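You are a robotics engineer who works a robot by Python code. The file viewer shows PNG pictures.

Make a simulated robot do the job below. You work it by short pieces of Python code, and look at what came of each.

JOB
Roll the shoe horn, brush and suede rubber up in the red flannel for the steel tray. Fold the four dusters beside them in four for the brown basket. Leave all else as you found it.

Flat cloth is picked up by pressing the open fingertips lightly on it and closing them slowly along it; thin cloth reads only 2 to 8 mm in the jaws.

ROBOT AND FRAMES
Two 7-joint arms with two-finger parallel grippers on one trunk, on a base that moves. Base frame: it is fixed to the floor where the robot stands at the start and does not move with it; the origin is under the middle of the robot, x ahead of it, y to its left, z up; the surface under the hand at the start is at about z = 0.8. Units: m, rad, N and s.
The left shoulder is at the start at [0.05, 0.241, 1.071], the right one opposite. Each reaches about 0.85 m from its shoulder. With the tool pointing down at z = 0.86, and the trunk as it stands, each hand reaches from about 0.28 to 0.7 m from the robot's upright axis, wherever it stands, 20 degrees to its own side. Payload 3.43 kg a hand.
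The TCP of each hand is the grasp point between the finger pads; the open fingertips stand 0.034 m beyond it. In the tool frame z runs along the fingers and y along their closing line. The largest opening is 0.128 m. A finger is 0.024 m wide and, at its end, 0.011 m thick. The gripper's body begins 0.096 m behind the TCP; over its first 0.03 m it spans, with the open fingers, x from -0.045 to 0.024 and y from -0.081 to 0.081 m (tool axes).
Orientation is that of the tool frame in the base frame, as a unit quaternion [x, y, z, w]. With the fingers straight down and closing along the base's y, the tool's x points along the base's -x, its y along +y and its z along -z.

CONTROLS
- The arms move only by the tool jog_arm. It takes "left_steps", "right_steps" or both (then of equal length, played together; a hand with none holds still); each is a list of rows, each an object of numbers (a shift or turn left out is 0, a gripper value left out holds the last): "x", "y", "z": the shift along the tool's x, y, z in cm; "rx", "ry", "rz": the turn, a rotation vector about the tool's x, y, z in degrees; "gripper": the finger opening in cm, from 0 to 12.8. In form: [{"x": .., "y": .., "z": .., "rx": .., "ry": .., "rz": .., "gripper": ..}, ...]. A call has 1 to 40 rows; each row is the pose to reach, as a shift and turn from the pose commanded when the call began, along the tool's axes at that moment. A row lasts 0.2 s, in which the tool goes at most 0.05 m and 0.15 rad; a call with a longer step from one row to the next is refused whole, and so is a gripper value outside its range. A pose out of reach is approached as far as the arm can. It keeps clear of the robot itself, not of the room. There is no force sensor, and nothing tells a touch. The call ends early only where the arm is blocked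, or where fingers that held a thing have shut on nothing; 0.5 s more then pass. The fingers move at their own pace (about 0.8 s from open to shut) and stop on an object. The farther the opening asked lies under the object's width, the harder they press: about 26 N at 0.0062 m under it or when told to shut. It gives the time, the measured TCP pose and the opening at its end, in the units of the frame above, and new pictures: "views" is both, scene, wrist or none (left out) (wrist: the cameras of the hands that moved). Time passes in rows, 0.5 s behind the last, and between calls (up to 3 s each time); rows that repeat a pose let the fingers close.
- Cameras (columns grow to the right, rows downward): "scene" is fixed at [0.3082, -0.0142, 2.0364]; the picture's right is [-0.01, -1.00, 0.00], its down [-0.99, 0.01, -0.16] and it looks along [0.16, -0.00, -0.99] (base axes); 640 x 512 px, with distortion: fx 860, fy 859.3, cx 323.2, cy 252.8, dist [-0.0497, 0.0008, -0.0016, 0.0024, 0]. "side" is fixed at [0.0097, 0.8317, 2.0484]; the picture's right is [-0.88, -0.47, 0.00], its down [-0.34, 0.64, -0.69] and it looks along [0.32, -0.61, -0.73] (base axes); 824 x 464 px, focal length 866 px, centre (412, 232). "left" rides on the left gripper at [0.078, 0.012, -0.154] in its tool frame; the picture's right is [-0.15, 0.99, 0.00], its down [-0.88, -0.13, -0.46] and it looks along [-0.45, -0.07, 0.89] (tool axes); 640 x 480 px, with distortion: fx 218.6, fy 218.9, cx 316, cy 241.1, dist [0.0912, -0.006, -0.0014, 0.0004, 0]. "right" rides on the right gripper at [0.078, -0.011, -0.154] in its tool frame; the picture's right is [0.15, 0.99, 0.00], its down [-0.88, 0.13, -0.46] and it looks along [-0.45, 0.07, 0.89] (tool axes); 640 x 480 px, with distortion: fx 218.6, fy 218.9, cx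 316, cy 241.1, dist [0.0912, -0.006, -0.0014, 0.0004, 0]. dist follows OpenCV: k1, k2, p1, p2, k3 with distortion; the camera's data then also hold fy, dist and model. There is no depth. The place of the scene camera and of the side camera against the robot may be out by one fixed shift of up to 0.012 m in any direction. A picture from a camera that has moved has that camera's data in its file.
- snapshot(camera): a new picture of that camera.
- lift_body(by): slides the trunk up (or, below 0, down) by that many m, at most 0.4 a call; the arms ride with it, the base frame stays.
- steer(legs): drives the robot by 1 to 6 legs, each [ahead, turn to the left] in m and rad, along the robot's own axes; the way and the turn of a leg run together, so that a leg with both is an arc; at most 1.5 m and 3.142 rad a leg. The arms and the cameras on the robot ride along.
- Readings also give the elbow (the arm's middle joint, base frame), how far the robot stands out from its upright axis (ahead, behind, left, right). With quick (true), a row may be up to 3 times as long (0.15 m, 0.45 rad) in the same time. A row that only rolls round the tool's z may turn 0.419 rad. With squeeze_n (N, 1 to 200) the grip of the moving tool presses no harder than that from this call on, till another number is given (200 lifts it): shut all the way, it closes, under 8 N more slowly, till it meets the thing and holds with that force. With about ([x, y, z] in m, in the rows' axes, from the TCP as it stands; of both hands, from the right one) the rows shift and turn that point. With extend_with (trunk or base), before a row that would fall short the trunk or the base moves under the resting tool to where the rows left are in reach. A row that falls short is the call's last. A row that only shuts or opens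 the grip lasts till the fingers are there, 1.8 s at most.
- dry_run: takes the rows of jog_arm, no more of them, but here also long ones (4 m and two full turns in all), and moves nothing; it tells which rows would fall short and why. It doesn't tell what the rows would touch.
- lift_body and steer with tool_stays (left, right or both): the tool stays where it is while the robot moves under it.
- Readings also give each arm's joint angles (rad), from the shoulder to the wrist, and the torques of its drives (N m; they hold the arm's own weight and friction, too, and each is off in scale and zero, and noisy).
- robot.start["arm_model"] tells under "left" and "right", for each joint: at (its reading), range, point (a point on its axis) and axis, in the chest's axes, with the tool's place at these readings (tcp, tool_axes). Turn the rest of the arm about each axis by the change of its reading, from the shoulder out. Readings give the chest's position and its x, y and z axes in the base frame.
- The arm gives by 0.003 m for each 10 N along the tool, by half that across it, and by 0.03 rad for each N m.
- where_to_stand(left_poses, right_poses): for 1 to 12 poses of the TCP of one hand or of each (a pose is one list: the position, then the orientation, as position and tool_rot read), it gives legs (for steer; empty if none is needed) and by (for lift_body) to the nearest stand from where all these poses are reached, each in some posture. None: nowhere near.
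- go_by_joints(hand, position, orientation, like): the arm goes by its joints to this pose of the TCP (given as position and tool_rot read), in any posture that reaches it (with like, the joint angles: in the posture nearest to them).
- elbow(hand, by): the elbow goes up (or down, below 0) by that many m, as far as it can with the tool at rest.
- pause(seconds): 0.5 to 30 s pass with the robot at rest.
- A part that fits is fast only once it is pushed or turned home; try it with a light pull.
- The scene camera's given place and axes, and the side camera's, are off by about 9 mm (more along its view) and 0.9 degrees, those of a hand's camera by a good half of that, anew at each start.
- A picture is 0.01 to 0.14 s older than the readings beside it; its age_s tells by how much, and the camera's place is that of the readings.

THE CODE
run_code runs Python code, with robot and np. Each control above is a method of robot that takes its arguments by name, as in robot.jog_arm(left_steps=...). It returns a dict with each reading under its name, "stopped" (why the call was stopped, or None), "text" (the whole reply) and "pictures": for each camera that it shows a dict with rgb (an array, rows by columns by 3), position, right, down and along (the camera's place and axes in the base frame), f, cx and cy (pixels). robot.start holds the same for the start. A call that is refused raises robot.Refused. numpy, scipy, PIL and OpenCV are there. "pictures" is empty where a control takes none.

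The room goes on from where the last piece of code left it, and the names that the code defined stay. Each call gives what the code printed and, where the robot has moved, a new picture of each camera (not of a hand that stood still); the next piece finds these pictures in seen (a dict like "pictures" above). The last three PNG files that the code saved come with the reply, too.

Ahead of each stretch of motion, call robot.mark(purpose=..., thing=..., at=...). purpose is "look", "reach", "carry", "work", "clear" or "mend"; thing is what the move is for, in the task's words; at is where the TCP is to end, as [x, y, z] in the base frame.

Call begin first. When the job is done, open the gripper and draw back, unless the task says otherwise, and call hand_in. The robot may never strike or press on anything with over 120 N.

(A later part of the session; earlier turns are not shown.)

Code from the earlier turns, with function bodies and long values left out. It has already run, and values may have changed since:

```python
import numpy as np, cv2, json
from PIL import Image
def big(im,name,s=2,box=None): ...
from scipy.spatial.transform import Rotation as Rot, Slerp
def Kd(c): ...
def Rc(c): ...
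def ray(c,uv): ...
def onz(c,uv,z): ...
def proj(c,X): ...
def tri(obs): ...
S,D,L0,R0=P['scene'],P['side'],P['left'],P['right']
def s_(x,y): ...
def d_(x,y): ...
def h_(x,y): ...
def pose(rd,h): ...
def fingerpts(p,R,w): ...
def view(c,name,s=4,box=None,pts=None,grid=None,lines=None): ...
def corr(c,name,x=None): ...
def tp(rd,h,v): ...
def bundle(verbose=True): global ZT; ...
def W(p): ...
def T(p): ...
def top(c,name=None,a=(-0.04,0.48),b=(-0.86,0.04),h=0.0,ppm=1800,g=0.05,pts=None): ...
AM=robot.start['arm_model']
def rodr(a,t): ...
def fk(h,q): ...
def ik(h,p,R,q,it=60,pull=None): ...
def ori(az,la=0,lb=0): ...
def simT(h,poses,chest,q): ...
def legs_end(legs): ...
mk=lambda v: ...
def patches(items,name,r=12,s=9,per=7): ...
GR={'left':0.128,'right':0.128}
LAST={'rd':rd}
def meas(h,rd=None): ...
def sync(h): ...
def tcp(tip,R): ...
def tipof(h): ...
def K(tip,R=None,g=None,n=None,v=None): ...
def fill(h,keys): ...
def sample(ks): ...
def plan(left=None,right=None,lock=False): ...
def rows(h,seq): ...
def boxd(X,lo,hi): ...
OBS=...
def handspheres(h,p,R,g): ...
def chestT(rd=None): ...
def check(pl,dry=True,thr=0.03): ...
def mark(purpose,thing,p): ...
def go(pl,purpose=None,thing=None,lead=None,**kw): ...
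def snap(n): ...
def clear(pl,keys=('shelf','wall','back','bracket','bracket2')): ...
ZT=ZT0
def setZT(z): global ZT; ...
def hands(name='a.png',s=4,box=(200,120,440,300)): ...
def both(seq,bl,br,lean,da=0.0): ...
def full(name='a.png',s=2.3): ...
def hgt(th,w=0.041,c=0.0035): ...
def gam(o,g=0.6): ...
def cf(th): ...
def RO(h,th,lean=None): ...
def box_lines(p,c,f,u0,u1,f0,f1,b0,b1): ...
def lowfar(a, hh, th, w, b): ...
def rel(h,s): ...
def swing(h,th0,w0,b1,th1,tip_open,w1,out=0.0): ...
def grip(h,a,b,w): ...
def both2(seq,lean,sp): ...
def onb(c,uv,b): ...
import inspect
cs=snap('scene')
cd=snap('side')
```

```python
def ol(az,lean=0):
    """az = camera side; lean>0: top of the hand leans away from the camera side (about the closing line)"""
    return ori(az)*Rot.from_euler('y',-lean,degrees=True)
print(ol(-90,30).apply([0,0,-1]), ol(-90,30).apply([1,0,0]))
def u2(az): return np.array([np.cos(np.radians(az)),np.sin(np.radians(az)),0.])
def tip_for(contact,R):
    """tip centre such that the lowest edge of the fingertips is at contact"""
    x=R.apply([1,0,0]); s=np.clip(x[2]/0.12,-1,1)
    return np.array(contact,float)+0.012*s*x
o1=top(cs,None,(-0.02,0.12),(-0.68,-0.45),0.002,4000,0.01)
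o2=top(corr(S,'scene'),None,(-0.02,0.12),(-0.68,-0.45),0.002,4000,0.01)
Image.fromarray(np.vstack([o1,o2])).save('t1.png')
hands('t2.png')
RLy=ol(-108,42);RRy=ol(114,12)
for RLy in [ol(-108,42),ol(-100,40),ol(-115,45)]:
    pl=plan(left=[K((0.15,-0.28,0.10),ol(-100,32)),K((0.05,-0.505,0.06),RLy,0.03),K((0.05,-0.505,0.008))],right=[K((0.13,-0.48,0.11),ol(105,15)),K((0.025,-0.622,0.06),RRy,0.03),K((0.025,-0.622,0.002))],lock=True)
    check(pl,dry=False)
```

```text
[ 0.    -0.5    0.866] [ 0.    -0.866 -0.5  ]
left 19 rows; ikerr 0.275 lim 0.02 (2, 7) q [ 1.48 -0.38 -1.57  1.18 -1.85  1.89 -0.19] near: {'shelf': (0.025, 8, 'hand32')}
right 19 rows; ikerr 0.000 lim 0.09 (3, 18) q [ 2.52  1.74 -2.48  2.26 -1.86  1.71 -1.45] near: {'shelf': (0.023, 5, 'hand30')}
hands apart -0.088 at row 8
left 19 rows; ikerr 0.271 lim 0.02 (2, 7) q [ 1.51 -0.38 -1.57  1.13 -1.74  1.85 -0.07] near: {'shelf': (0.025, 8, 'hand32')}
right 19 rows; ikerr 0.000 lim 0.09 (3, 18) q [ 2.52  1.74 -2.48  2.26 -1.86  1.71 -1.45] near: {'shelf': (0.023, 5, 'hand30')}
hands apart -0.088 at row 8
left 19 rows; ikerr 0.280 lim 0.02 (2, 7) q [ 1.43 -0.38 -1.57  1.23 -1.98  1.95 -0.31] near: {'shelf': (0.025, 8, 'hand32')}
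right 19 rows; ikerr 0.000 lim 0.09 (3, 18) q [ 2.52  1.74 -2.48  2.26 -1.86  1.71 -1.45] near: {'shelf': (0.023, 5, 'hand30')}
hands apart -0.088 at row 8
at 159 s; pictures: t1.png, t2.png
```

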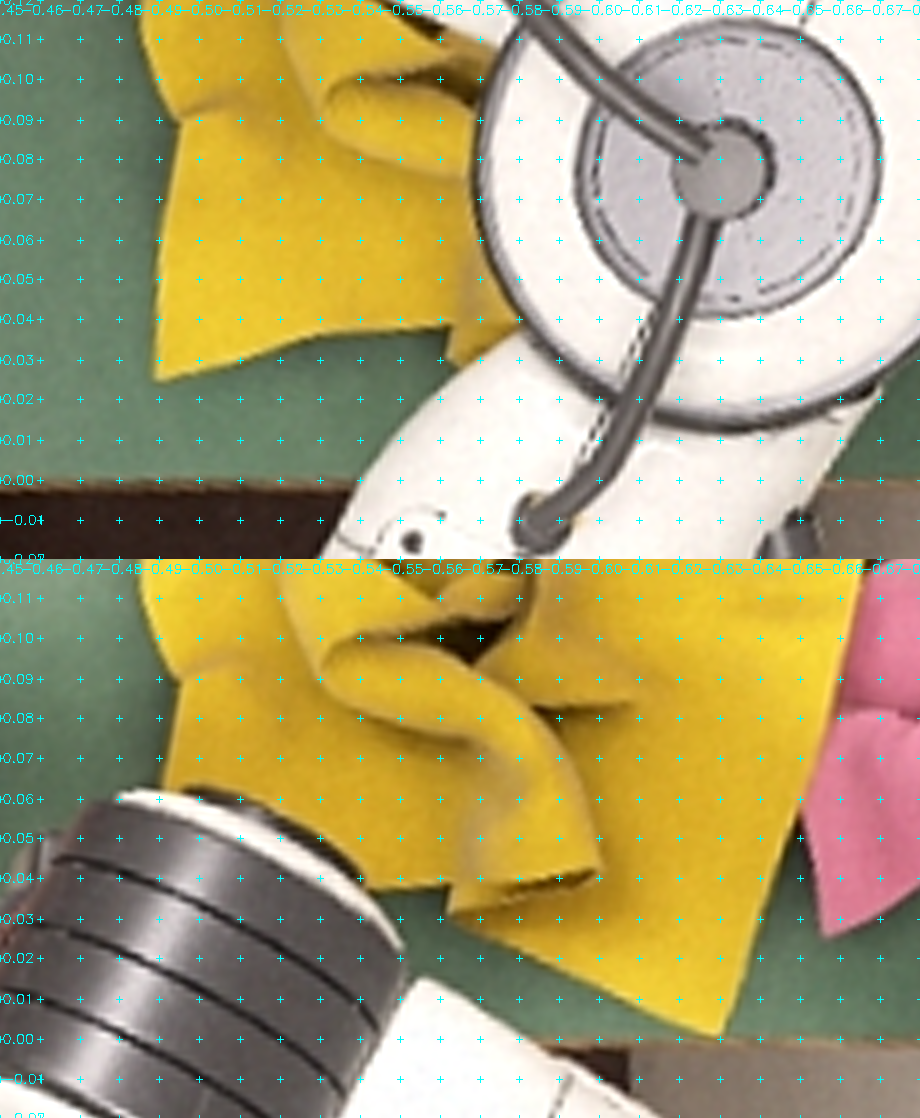

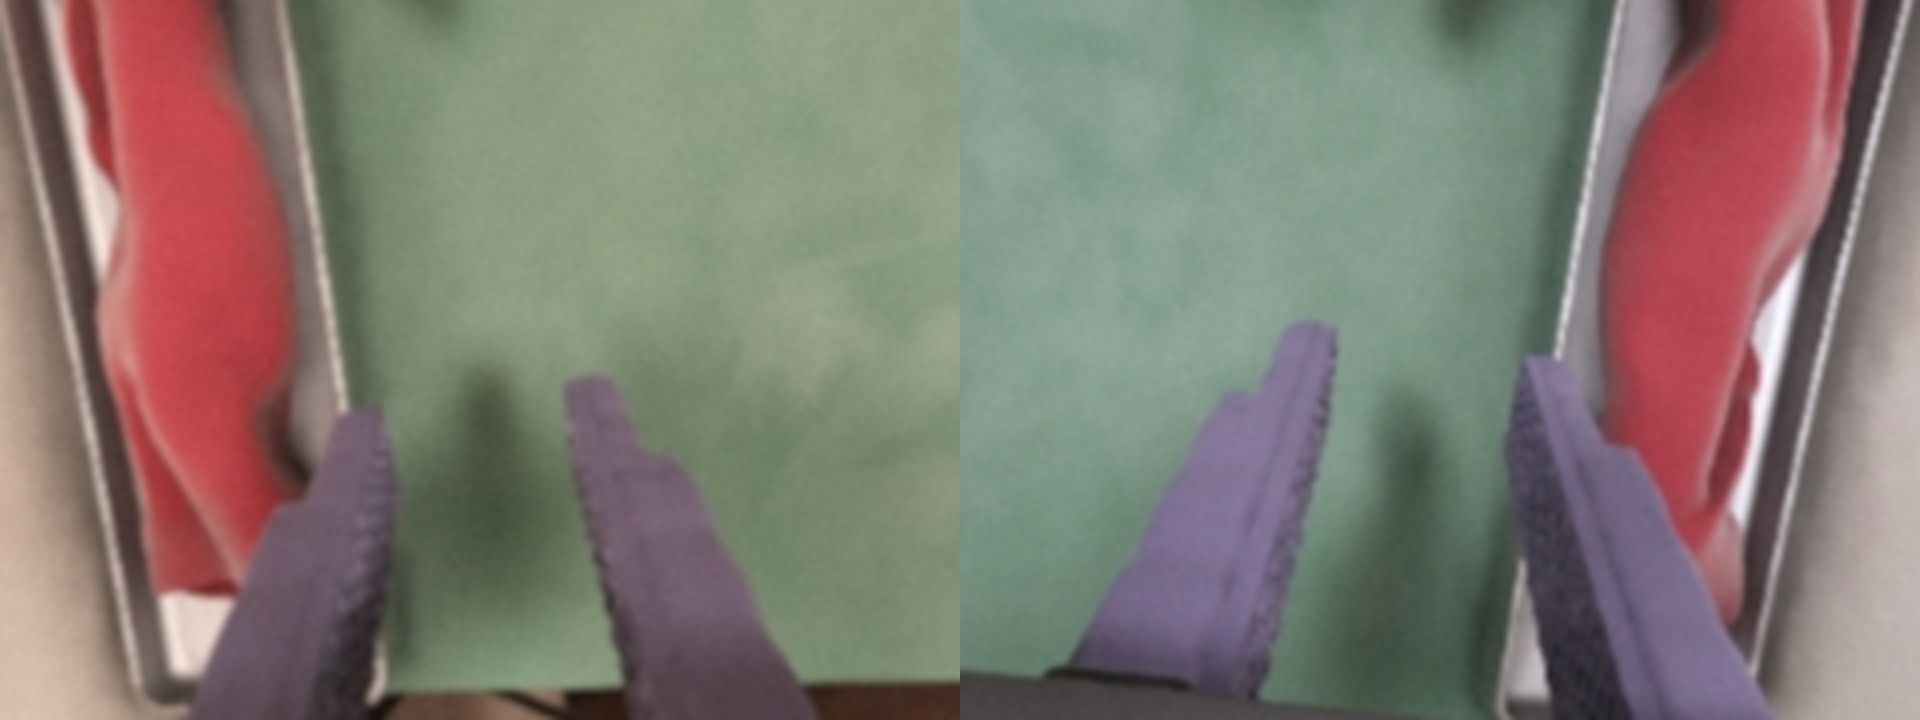

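```python
def ol(az,lean=0):
    return ori(az)*Rot.from_euler('y',lean,degrees=True)
print(ol(-90,30).apply([0,0,-1]), ol(-90,30).apply([1,0,0]))
def tip_for(contact,R):
    x=R.apply([1,0,0]); s=np.clip(x[2]/0.12,-1,1)
    return np.array(contact,float)+0.012*s*x
print(tip_for((0,0,0),ol(-90,40)))
for RLy,RRy in [(ol(-108,42),ol(114,12)),(ol(-100,40),ol(114,20)),(ol(-115,45),ol(114,0))]:
    pl=plan(left=[K((0.16,-0.26,0.10),ol(-100,32)),K((0.05,-0.505,0.06),RLy,0.03),K((0.05,-0.505,0.008))],right=[K((0.13,-0.48,0.11),ol(105,15)),K((0.025,-0.622,0.06),RRy,0.03),K((0.025,-0.622,0.002))],lock=True)
    check(pl,dry=False)
    print(robot.dry_run(**{h+'_steps':rows(h,s[:40]) for h,s in pl.items()})['text'][:600])
```

```text
[-0.     0.5    0.866] [ 0.    -0.866  0.5  ]
[ 0.     -0.0092  0.0077]
left 19 rows; ikerr 0.000 lim 0.10 (2, 18) q [ 1.47 -0.3  -1.68  1.12 -1.23  0.81 -0.61] near: {}
right 19 rows; ikerr 0.000 lim 0.19 (6, 15) q [ 2.18  1.65 -2.18  1.86 -1.41  1.63 -1.77] near: {'shelf': (-0.02, 3, 'hand32'), 'bkF': (-0.012, 4, 'hand32'), 'bkL': (-0.012, 4, 'hand32')}
hands apart 0.066 at row 0
every row is in reach
left 19 rows; ikerr 0.000 lim 0.10 (2, 18) q [ 1.56 -0.3  -1.76  1.23 -1.32  0.71 -0.3 ] near: {}
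right 19 rows; ikerr 0.000 lim 0.19 (6, 15) q [ 2.14  1.6  -2.19  1.71 -1.26  1.64 -1.89] near: {'shelf': (-0.02, 3, 'hand32'), 'bkF': (-0.012, 4, 'hand32'), 'bkL': (-0.012, 4, 'hand32')}
hands apart 0.066 at row 0
every row is in reach
left 19 rows; ikerr 0.000 lim 0.08 (2, 18) q [ 1.4  -0.32 -1.61  1.   -1.14  0.91 -0.88] near: {}
right 19 rows; ikerr 0.000 lim 0.19 (6, 15) q [ 2.22  1.69 -2.18  2.07 -1.62  1.64 -1.61] near: {'shelf': (-0.02, 3, 'hand32'), 'bkF': (-0.012, 4, 'hand32'), 'bkL': (-0.012, 4, 'hand32')}
hands apart 0.066 at row 0
left hand would fall short: row 18, 19 (row 18: the arm would meet the robot's body; short by 0.009 m and 0.0 rad; the last pose is in reach with the trunk moved by -0.05 m; with extend_with the robot looks for a place from which the rows are in reach)
at 159 s; pictures: scene, side
```

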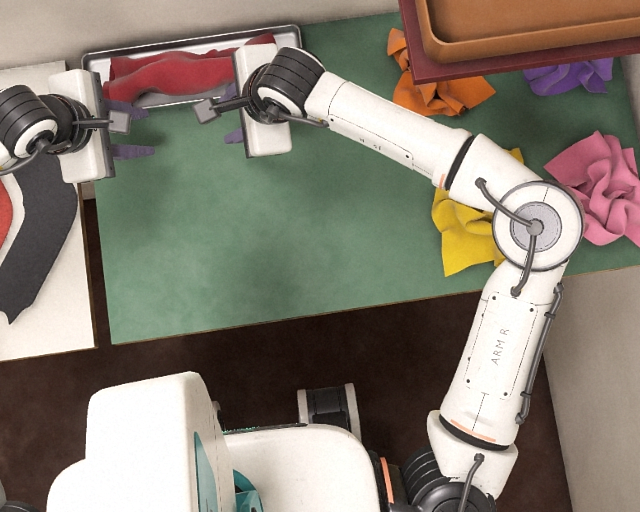

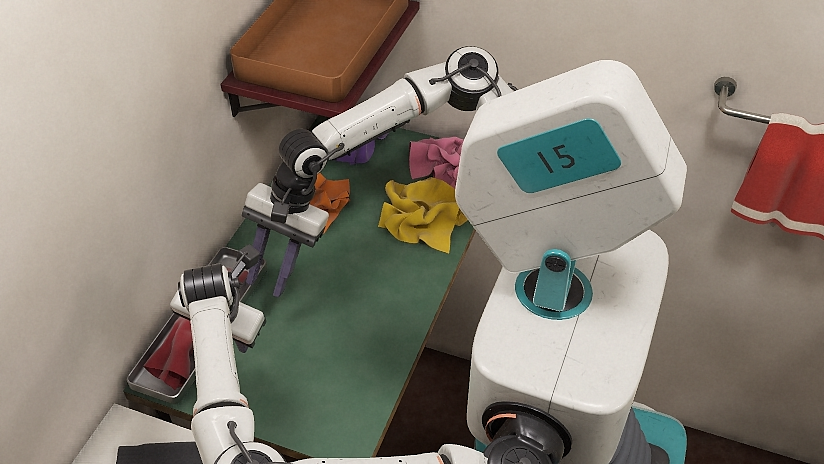

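```python
OBS['towel']=([-1,-0.816,0.02],[-0.36,-0.72,0.30])
RLy=ol(-108,42);RRy=ol(115,3)
cL=np.array([0.0526,-0.5038,0]);cR=np.array([0.0269,-0.6182,0])+0.002*u2(115)
tL=tip_for(cL,RLy);tR=cR.copy();print(tL,tR)
pl=plan(left=[K((0.20,-0.16,0.10),ol(-95,26)),K((0.11,-0.34,0.085),ol(-103,36)),K(tL+[0,0.006,0.035],RLy,0.03)],
        right=[K((0.15,-0.31,0.10),ori(98,-8,-12)),K((0.06,-0.50,0.10),ol(108,6)),K(tR+[0,0,0.035],RRy,0.03)],lock=True)
check(pl,dry=False)
def elb(pl,h):
    cp,cR=chestT();q=np.array(LAST['rd'][h+'_joint angles']);out=[]
    for p,R,g in pl[h]:
        q,e=ik(h,cR.inv().apply(p-cp),(cR.inv()*R).as_matrix(),q);out.append(cp+cR.apply(fk(h,q)[2])[3])
    return np.array(out)
print(elb(pl,'right')[::3].round(2))
if clear(pl)>0.02: rd=go(pl,'reach','yellow duster'); hands('t2.png')
```

```text
[ 0.0498 -0.5123  0.008 ] [ 0.0261 -0.6164  0.    ]
left 17 rows; ikerr 0.000 lim 0.10 (2, 16) q [ 1.53 -0.3  -1.64  1.14 -1.21  0.86 -0.58] near: {}
right 17 rows; ikerr 0.000 lim 0.25 (6, 14) q [ 2.38  1.67 -2.23  2.03 -1.52  1.74 -1.64] near: {}
hands apart 0.049 at row 0
[[ 0.01 -0.54  0.4 ]
 [-0.04 -0.6   0.41]
 [-0.09 -0.65  0.39]
 [-0.16 -0.69  0.35]
 [-0.21 -0.71  0.31]
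 [-0.24 -0.72  0.26]]
left t=162.7 tip [ 0.0494 -0.5063  0.0428] off mm [-0.4 -0.1 -0.2] rot 0.3 grip 0.0288 elbow [ 0.05 -0.04  0.26] q [ 1.52 -0.3  -1.63  1.13 -1.21  0.86 -0.59] tq [12.29, -0.06, 6.61, -0.61, 0.33, -0.7, -0.02]
right t=162.7 tip [ 0.0262 -0.6163  0.0332] off mm [ 0.3  0.1 -1.8] rot 0.2 grip 0.0288 elbow [-0.25 -0.72  0.26] q [ 2.26  1.66 -2.13  2.02 -1.51  1.71 -1.64] tq [5.21, -8.77, 5.02, -0.97, -0.04, 0.1, 0.16]
at 163 s; pictures: scene, right, left, side, t2.png
```

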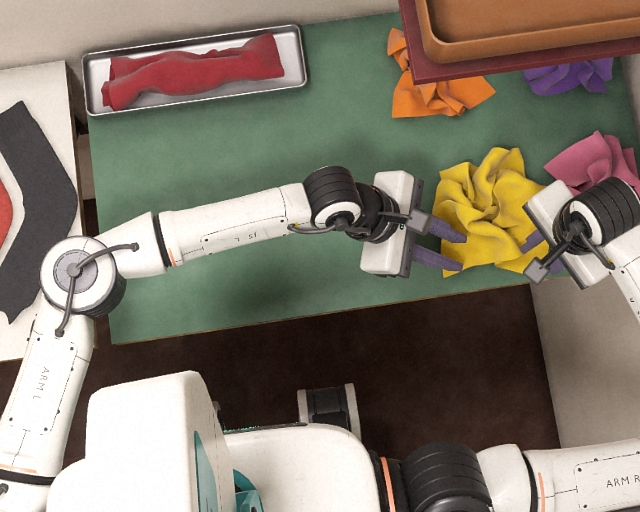

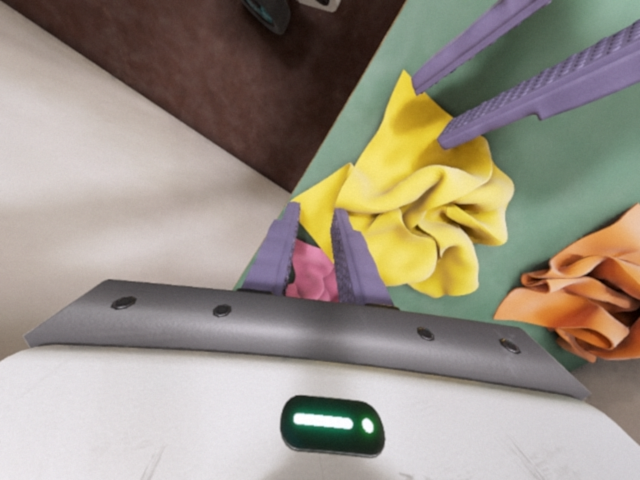

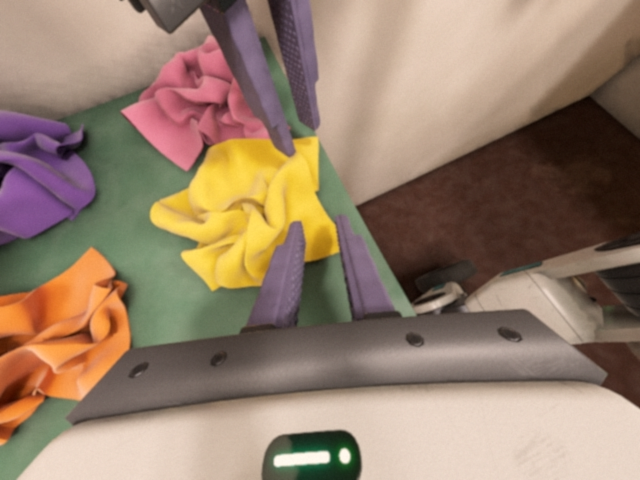

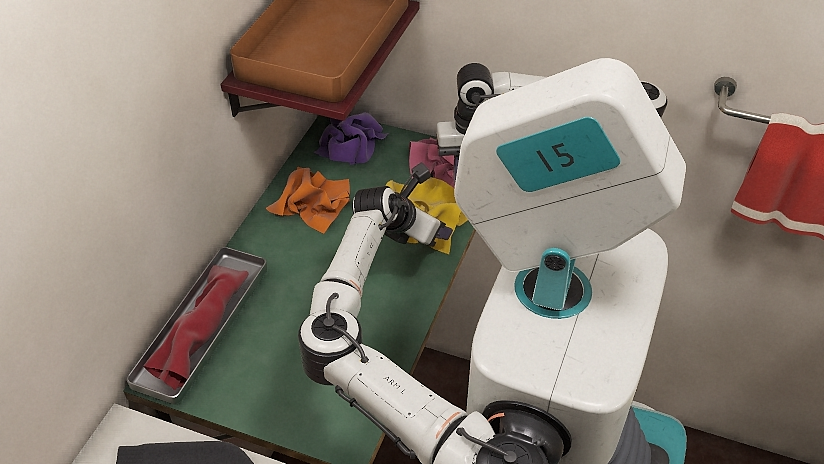

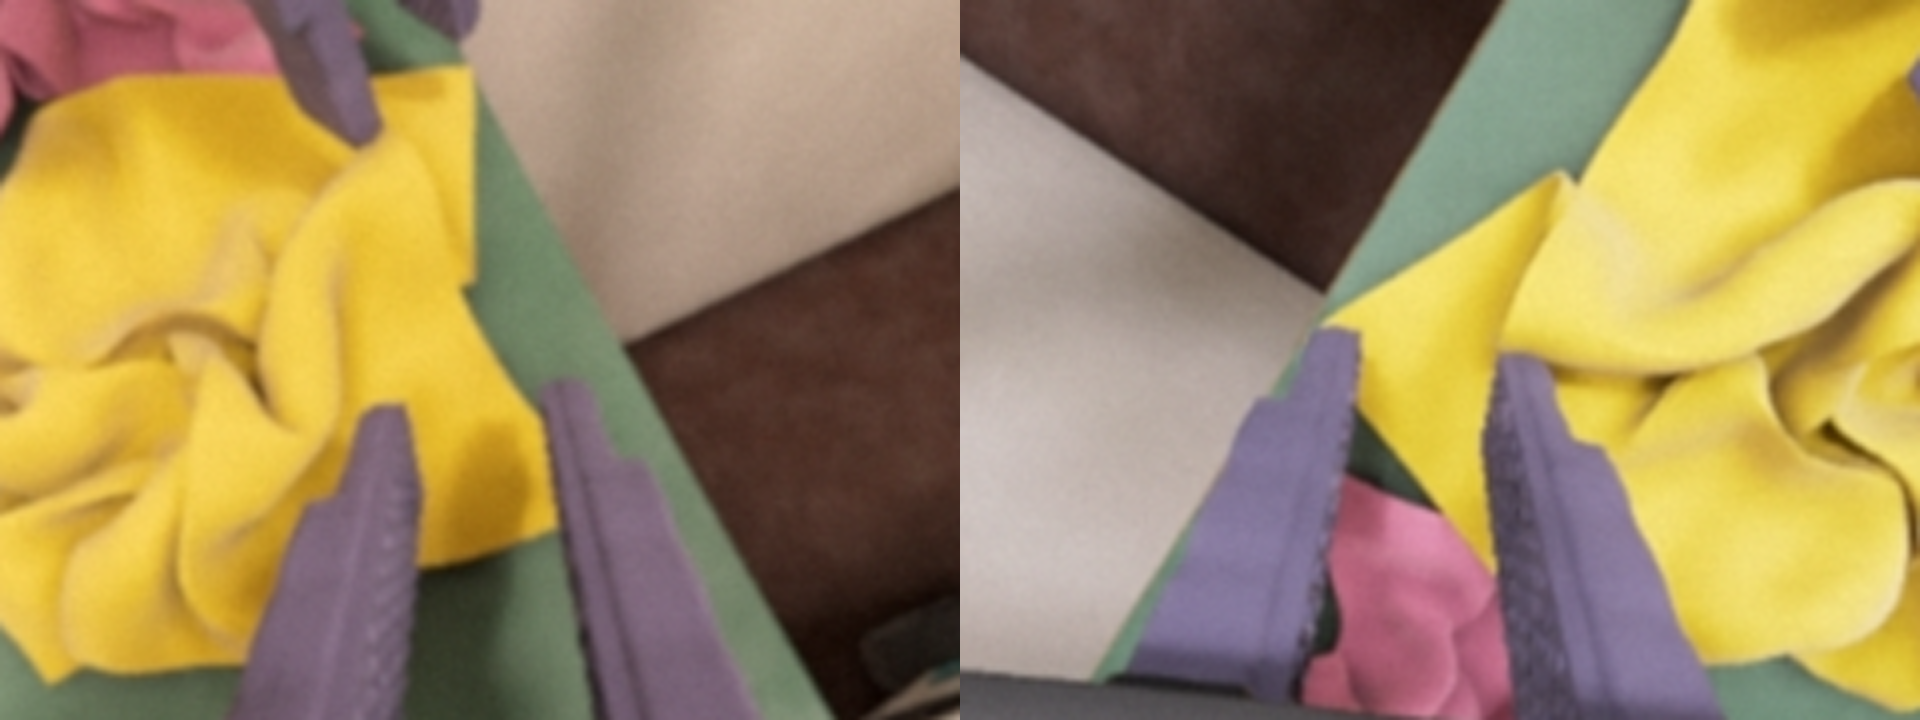

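```python
cl=snap('left');cr=snap('right');cs=snap('scene');cd=snap('side')
PY=dict(left=cl,right=cr,scene=cs,side=cd)
def foot(tip,R,g):
    out=[]
    for s in(1,-1):
        q=[(x,s*y,0) for x,y in[(-.012,g/2),(.012,g/2),(.012,g/2+.011),(-.012,g/2+.011),(-.012,g/2)]]
        out.append(np.array(tip)+R.apply(q))
    return out
def topf(c,a,b,h=0.002,ppm=4000,g=0.01,polys=(),name=None):
    o=top(c,None,a,b,h,ppm,g)
    for P_ in polys:
        q=np.array([[(b[1]-p[1])*ppm-.5,(a[1]-p[0])*ppm-.5] for p in P_]).round().astype(np.int32)
        cv2.polylines(o,[q],False,(255,0,0),1)
    if name: Image.fromarray(o).save(name)
    return o
pol=foot(tL,RLy,0.029)+foot(tR,RRy,0.029)
Image.fromarray(np.vstack([topf(c,(-0.02,0.11),(-0.68,-0.45),polys=pol) for c in(cl,cr)])).save('t1.png')
```

```text
at 163 s; pictures: t1.png
```

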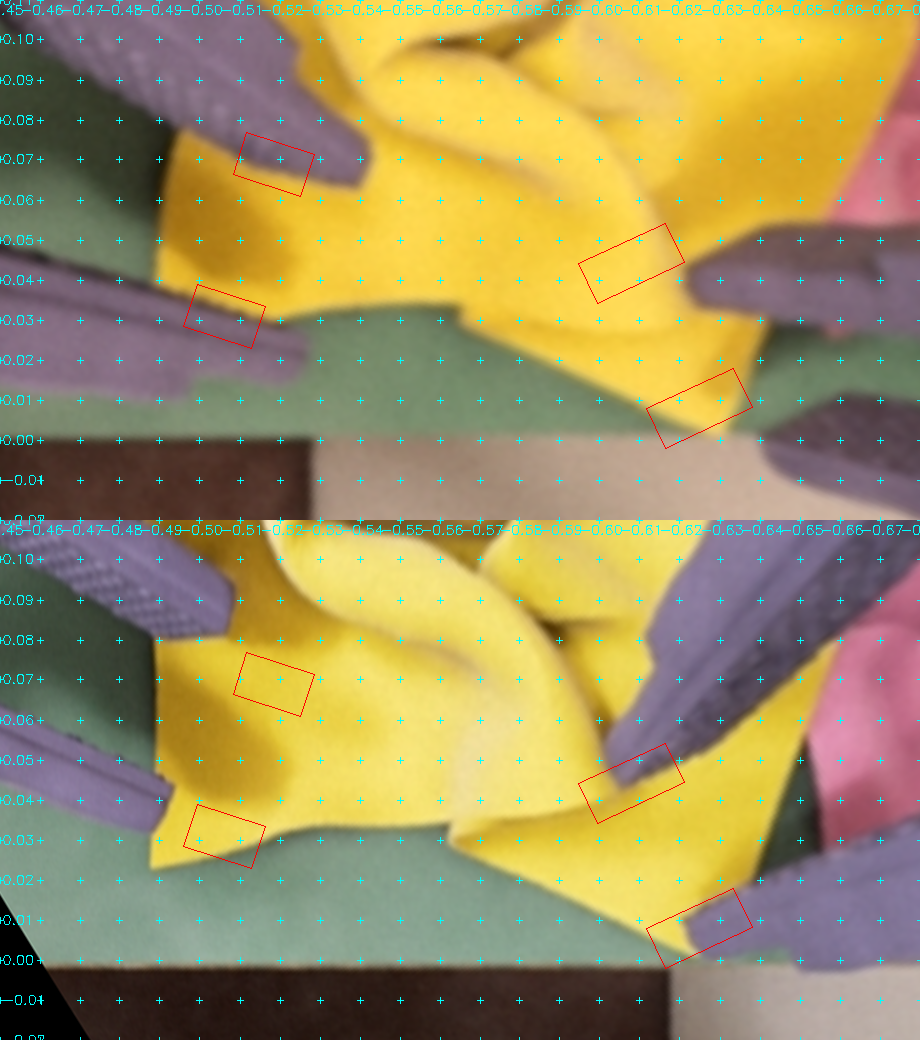

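```python
def pinch(tip,R,inw,g=0.03,sh=0.012,n0=2):
    tip=np.array(tip,float)
    return [K(tip+[0,0,0.010],R,g,n=n0),K(tip,R,g,n=2),K(tip+sh*u2(inw),R,0.0,n=6),K(tip+sh*u2(inw),R,0.0,n=1)]
tL=tip_for(cL+[0,0.0015,-0.001],RLy);RRy=ol(106,2);tR=np.array([0.0272,-0.6205,-0.0005])
pl=plan(left=pinch(tL,RLy,-18,0.03),right=pinch(tR,RRy,16,0.03),lock=True)
check(pl,dry=False)
rd=go(pl,'reach','yellow duster',squeeze_n=20);hands('t2.png')
```

```text
left 11 rows; ikerr 0.000 lim 0.05 (2, 9) q [ 1.44 -0.35 -1.66  1.02 -1.21  0.85 -0.68] near: {}
right 11 rows; ikerr 0.000 lim 0.33 (6, 0) q [ 2.2   1.63 -2.21  2.01 -1.57  1.58 -1.48] near: {}
hands apart 0.071 at row 9
left t=163.6 tip [ 0.0494 -0.5087  0.0293] off mm [-11.8   5.8  22.3] rot 0.4 grip 0.0288 elbow [ 0.05 -0.04  0.25] q [ 1.5  -0.31 -1.65  1.11 -1.22  0.85 -0.6 ] tq [12.7, -0.69, 6.82, -0.45, 0.38, -0.6, -0.02]
right t=163.6 tip [ 0.0273 -0.6203  0.0077] off mm [-11.6  -3.1   8.2] rot 0.3 grip 0.0288 elbow [-0.26 -0.72  0.26] q [ 2.21  1.68 -2.16  2.04 -1.58  1.64 -1.49] tq [4.86, -8.03, 5.17, -0.93, -0.11, 0.0, 0.08]
at 164 s; pictures: scene, right, left, side, t2.png
```

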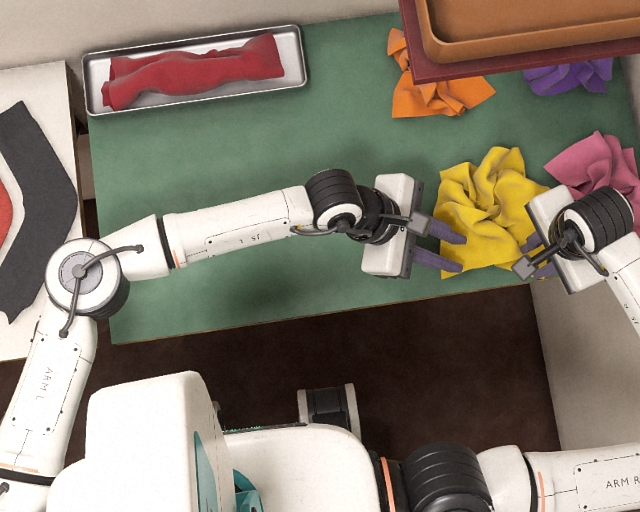

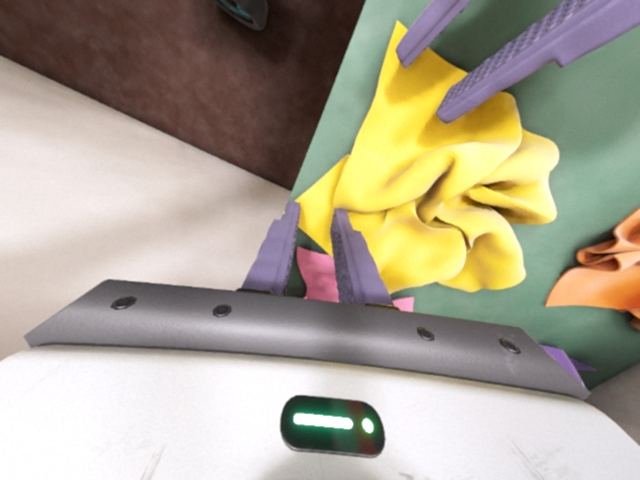

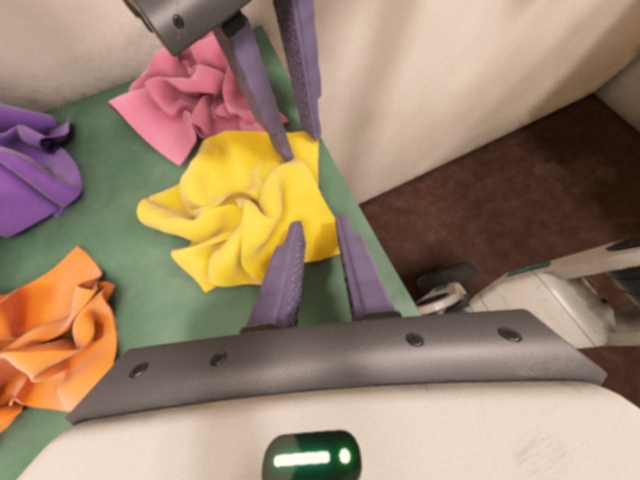

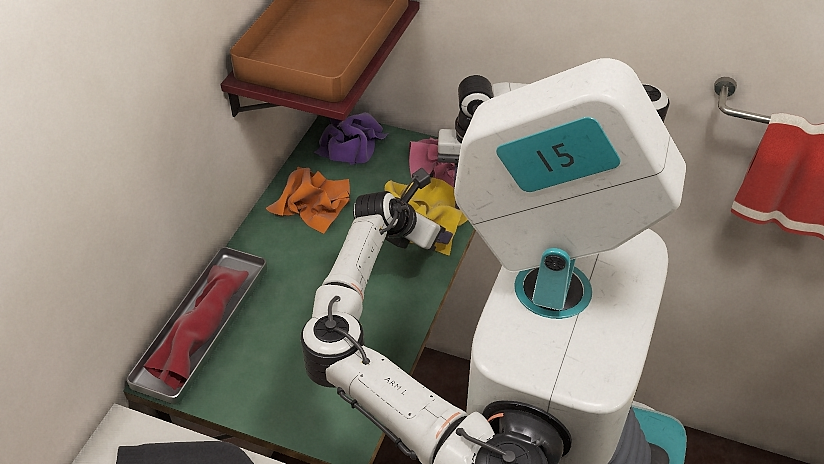

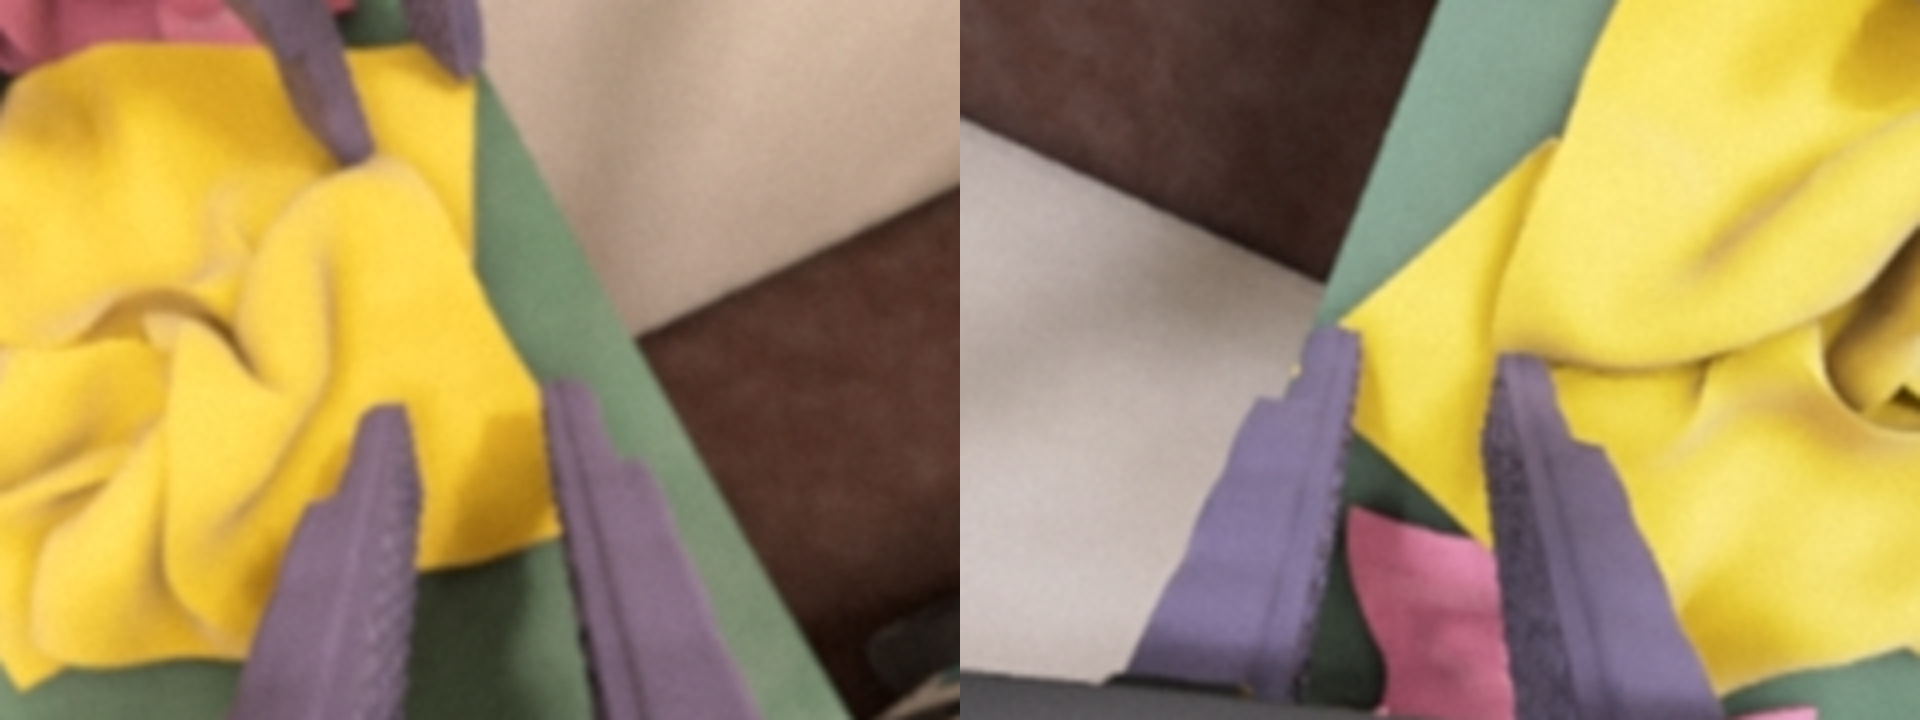

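```python
print(rd['text'][:900]); print({k:v for k,v in rd.items() if k not in('text','pictures')})
sync('left');sync('right');GR['left']=GR['right']=0.03
print(tipof('left'),tipof('right'))
for az,le in[(-108,42),(-104,42),(-100,42),(-104,46),(-100,48),(-104,38),(-98,44)]:
    R_=ol(az,le);t_=tip_for(cL+[0,0.0015,-0.001],R_)
    pl=plan(left=pinch(t_,R_,az+90,0.03))
    print(az,le,robot.dry_run(left_steps=rows('left',pl['left']))['text'][:300])
```

```text
time: 163.6
left_position: [0.5168, -0.1888, 0.8543]
left_tool_rot: [-0.597, 0.718, -0.229, -0.275]
left_grip_width: 0.0288
left_joint angles: [1.499, -0.312, -1.648, 1.114, -1.22, 0.848, -0.602]
left_joint torques: [12.7, -0.69, 6.82, -0.45, 0.38, -0.6, -0.02]
left_elbow: [0.45, 0.25, 1.054]
left hand out of reach, approached as far as the arm can: row 2 (row 2: the arm would meet the robot's body; short by 0.013 m and 0.0 rad)
right_position: [0.5064, -0.3259, 0.8414]
right_tool_rot: [0.546, 0.838, 0.011, -0.013]
right_grip_width: 0.0288
right_joint angles: [2.208, 1.681, -2.159, 2.039, -1.576, 1.635, -1.489]
right_joint torques: [4.86, -8.03, 5.17, -0.93, -0.11, 0.0, 0.08]
right_elbow: [0.236, -0.458, 1.057]
left joints allow a turn about the tool's z of: [1.571, 0.0]
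right joints allow a turn about the tool's z of: [4.363, -1.396]
trunk travel left (down, up): [-0.247, 0.154]
robot x
{'stopped': None, 'time': 163.6, 'left_position': [0.5168, -0.1888, 0.8543], 'left_tool_rot': [-0.597, 0.718, -0.229, -0.275], 'left_grip_width': 0.0288, 'left_joint angles': [1.499, -0.312, -1.648, 1.114, -1.22, 0.848, -0.602], 'left_joint torques': [12.7, -0.69, 6.82, -0.45, 0.38, -0.6, -0.02], 'left_elbow': [0.45, 0.25, 1.054], 'left hand out of reach, approached as far as the arm can': "row 2 (row 2: the arm would meet the robot's body; short by 0.013 m and 0.0 rad)", 'right_position': [0.5064, -0.3259, 0.8414], 'right_tool_rot': [0.546, 0.838, 0.011, -0.013], 'right_grip_width': 0.0288, 'right_joint angles': [2.208, 1.681, -2.159, 2.039, -1.576, 1.635, -1.489], 'right_joint torques': [4.86, -8.03, 5.17, -0.93, -0.11, 0.0, 0.08], 'right_elbow': [0.236, -0.458, 1.057], "left joints allow a turn about the tool's z of": [1.571, 0.0], "right joints allow a turn about the tool's z of": [4.363, -1.396], 'trunk travel left (down, up)': [-0.247, 0.154], 'robot x, y, heading': [0.1265, 0.0826, 0.121], 'stands out': [0.45, 0.28, 0.3, 0.61], 'chest position': [0.1288, 0.0844, 1.0764], 'chest axes': [[0.993, 0.1178, 0.0002], [-0.1178, 0.993, 0.0], [-0.0002, -0.0001, 1.0]]}
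[ 0.0494 -0.5087  0.0293] [ 0.0273 -0.6203  0.0077]
-108 42 left hand would fall short: row 1, 2, 3, 4, 5, 6, 7, 8, 9, 10, 11 (row 1: the arm would meet the robot's body; short by 0.007 m and 0.0 rad; no clear posture reaches the last pose from here; it does with the tool turned by [-0.035, -0.192, 0.175] rad about the base axes; with extend_with the robot l
-104 42 left hand would fall short: row 9, 10, 11 (row 9: the arm would meet the robot's body; short by 0.005 m and 0.0 rad; no clear posture reaches the last pose from here; it does with the base 0.1 m ahead and 0.0 to the left and the trunk moved by -0.15; it does with the tool turned by [-0.017, -0.192, 
-100 42 every row is in reach
-104 46 every row is in reach
-100 48 every row is in reach
-104 38 left hand would fall short: row 1, 2, 3, 4, 5, 6, 7, 8, 9, 10, 11 (row 1: the arm would meet the robot's body; short by 0.007 m and 0.052 rad; no clear posture reaches the last pose from here; it does with the tool turned by [-0.192, -0.122, 0.122] rad about the base axes; with extend_with the robot
-98 44 every row is in reach
at 164 s; pictures: scene, side
```

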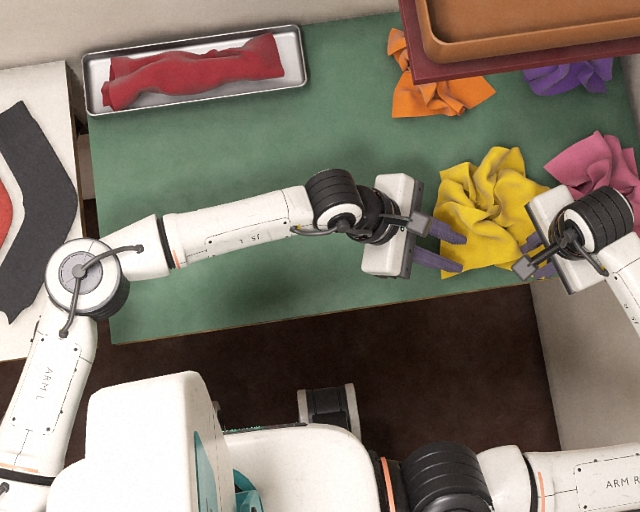

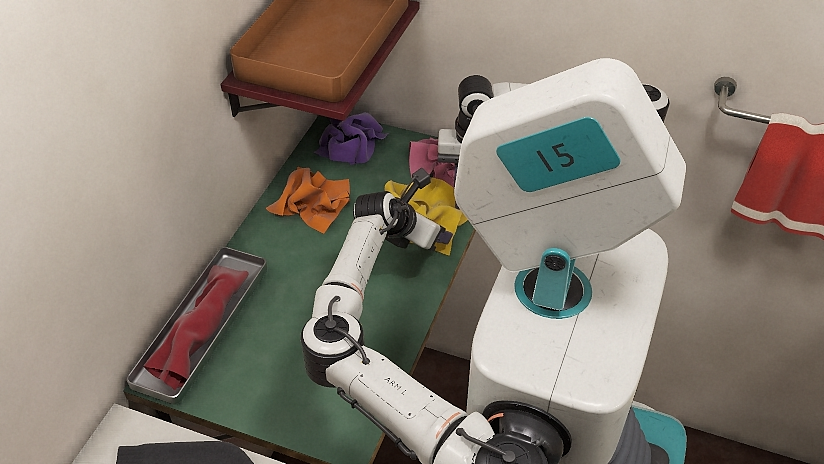

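```python
_go0=go
def dry(pl):
    t=robot.dry_run(**{h+'_steps':rows(h,s[:40]) for h,s in pl.items()})['text']; return t
def go(pl,purpose=None,thing=None,lead=None,**kw):
    t=dry(pl)
    if 'every row is in reach' not in t: print(t); raise RuntimeError('not in reach, nothing moved')
    rd=_go0(pl,purpose,thing,lead,**kw)
    bad=[k for k in rd if 'out of reach' in k]
    if bad:
        print(bad,[rd[k] for k in bad])
        for h in pl: sync(h)
        raise RuntimeError('fell short')
    return rd
RLy=ol(-103,45)
tL=tip_for([0.0530,-0.5015,-0.001],RLy)
pl=plan(left=pinch(tL,RLy,-13,0.03,n0=1),right=pinch(tR,RRy,16,0.03,n0=1),lock=True)
check(pl,dry=False)
rd=go(pl,'reach','yellow duster',squeeze_n=20);hands('t2.png')
```

```text
left 10 rows; ikerr 0.000 lim 0.12 (2, 8) q [ 1.45 -0.28 -1.7   1.15 -1.27  0.72 -0.53] near: {}
right 10 rows; ikerr 0.000 lim 0.37 (6, 0) q [ 2.19  1.63 -2.19  2.01 -1.57  1.58 -1.48] near: {}
hands apart 0.080 at row 8
left t=171.5 tip [ 0.0618 -0.5122  0.01  ] off mm [-0.9  0.5  2.3] rot 0.8 grip 0.0 elbow [ 0.05 -0.03  0.24] q [ 1.46 -0.28 -1.71  1.15 -1.24  0.7  -0.53] tq [11.21, -0.27, 4.56, -1.15, -0.17, -0.05, -0.09]
right t=171.5 tip [ 0.039  -0.6169  0.0024] off mm [0.3 0.4 2.9] rot 0.2 grip 0.0023 elbow [-0.24 -0.72  0.27] q [ 2.18  1.62 -2.17  2.   -1.56  1.59 -1.48] tq [4.17, -7.23, 3.89, -1.05, -0.28, -0.31, 0.13]
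at 172 s; pictures: scene, right, left, side, t2.png
```

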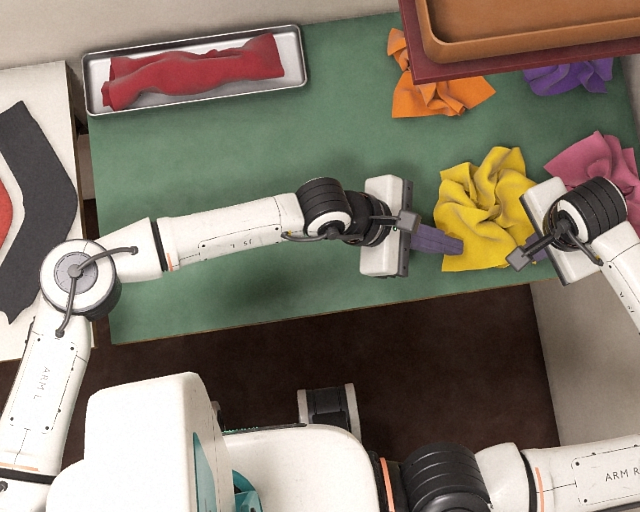

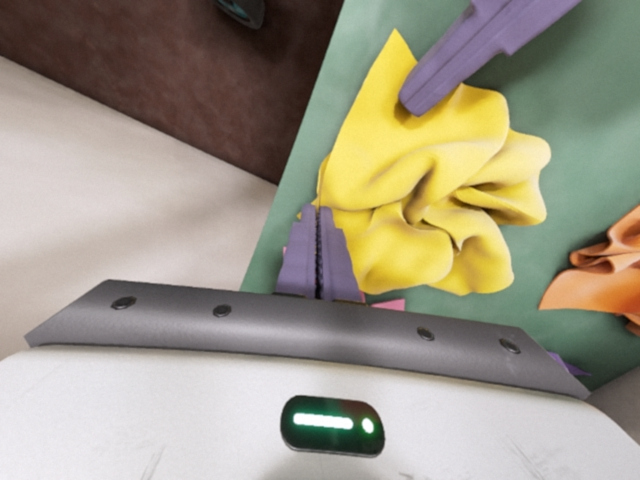

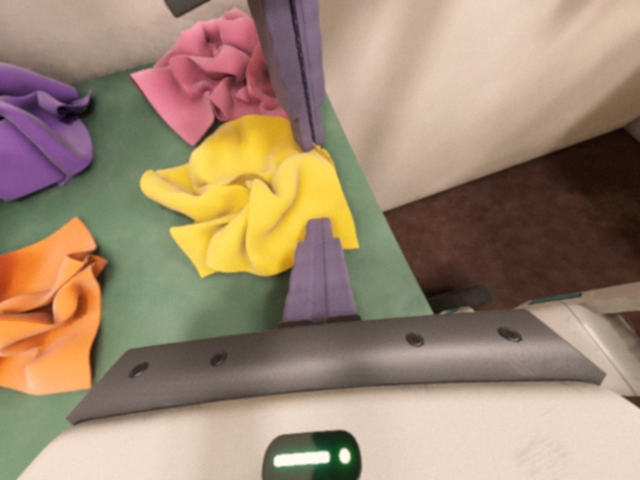

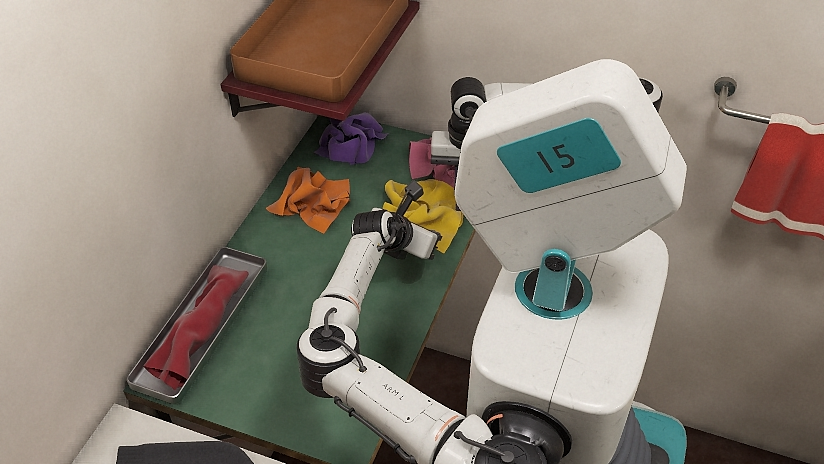

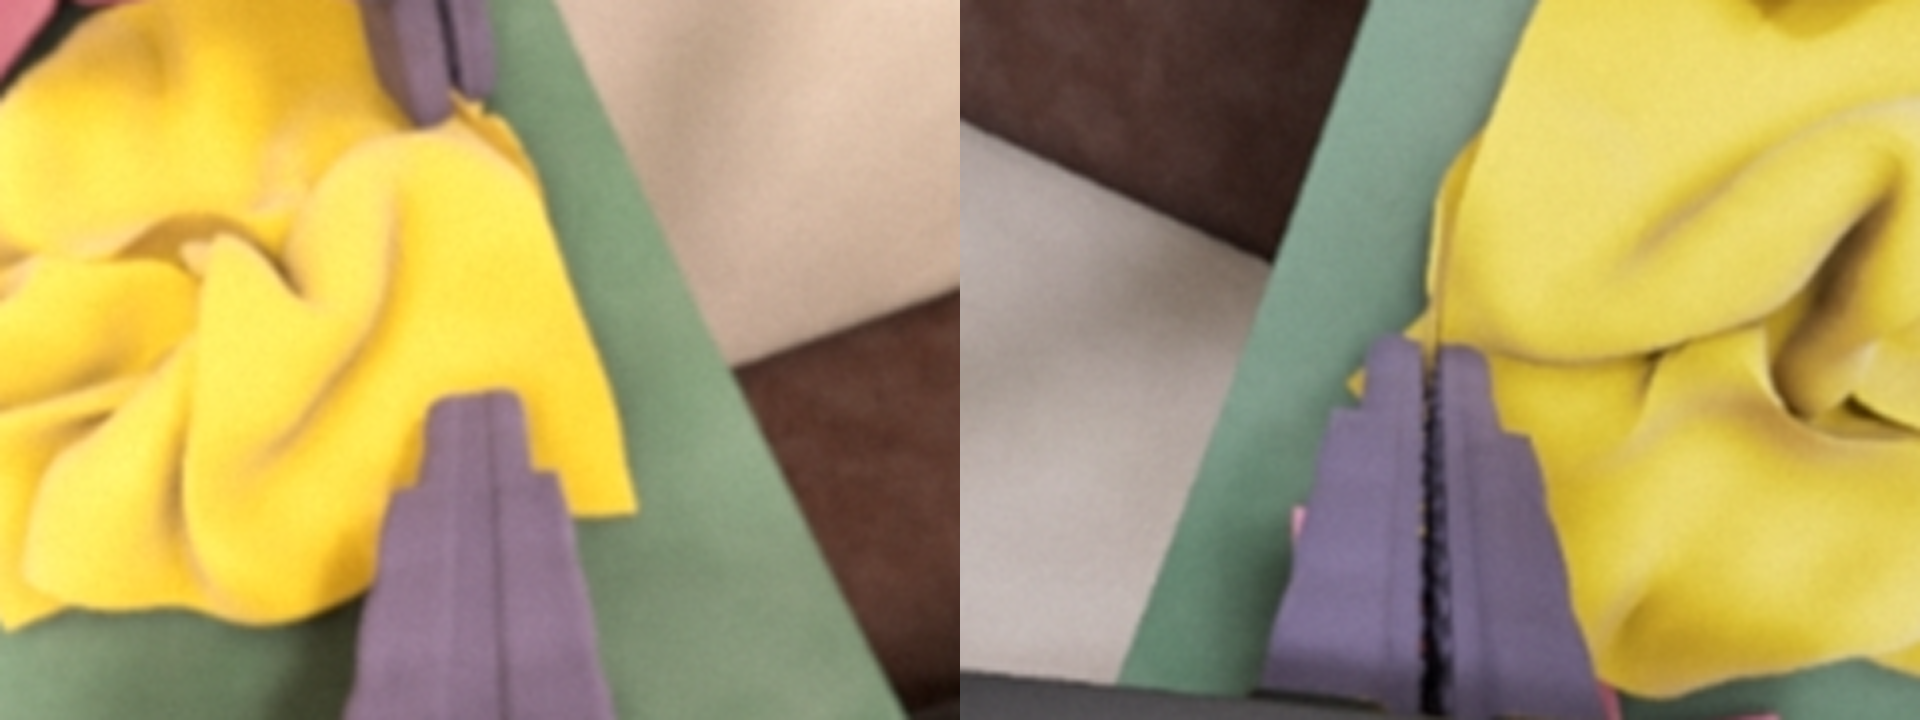

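```python
c0=np.array([0.0530,-0.5015,0.0003])+0.012*u2(-13)
Lk=[];Rk=[]
for s,le,az in[(0.08,42,-103),(0.25,34,-106),(0.5,22,-110),(0.75,11,-114),(1.0,2,-118)]:
    R_=ol(az,le);Lk.append(K(tip_for(c0+s*np.array([0.01,0.215,0]),R_),R_,0.0,n=2))
    Rk.append(K(np.array([0.0387,-0.6172,0.004])+s*np.array([0.012,0.165,0])+[0,0,0.02*min(1,s*2)],ol(106,2+s*24),0.0,n=2))
pl=plan(left=Lk,right=Rk,lock=True);check(pl,dry=False)
pl2=plan(left=Lk+[K(Lk[-1]['tip']+[-0.008,0.004,0.02],ol(-125,2),0.03,n=3)],right=Rk+[K(Rk[-1]['tip'],n=3)],lock=True);check(pl2,dry=False);print(dry(pl2))
rd=go(pl2,'mend','yellow duster',lead='left');hands('t2.png')
```

```text
left 10 rows; ikerr 0.000 lim 0.12 (2, 0) q [ 1.84 -0.16 -1.86  1.47 -1.24  1.24 -0.5 ] near: {}
right 10 rows; ikerr 0.000 lim 0.37 (3, 9) q [ 2.1   1.37 -2.19  1.99 -1.07  1.33 -1.37] near: {}
hands apart 0.050 at row 7
left 13 rows; ikerr 0.000 lim 0.12 (2, 0) q [ 1.87 -0.13 -1.82  1.51 -1.22  1.28 -0.6 ] near: {}
right 13 rows; ikerr 0.000 lim 0.37 (3, 9) q [ 2.1   1.37 -2.19  1.99 -1.07  1.33 -1.37] near: {}
hands apart 0.050 at row 7
every row is in reach
left t=174.5 tip [ 0.0636 -0.2882  0.0211] off mm [-1.3  0.1  0.7] rot 0.6 grip 0.0297 elbow [0.06 0.01 0.36] q [ 1.86 -0.13 -1.81  1.52 -1.24  1.3  -0.59] tq [11.87, 1.87, 6.34, -3.17, 0.17, 0.03, -0.03]
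right t=174.5 tip [ 0.0514 -0.4525  0.0247] off mm [ 0.7 -0.2  0.7] rot 0.2 grip 0.0023 elbow [-0.18 -0.71  0.3 ] q [ 2.02  1.38 -2.1   1.99 -1.09  1.35 -1.36] tq [7.46, -5.36, 5.15, -1.35, 0.29, 0.03, 0.14]
at 175 s; pictures: scene, right, left, side, t2.png
```

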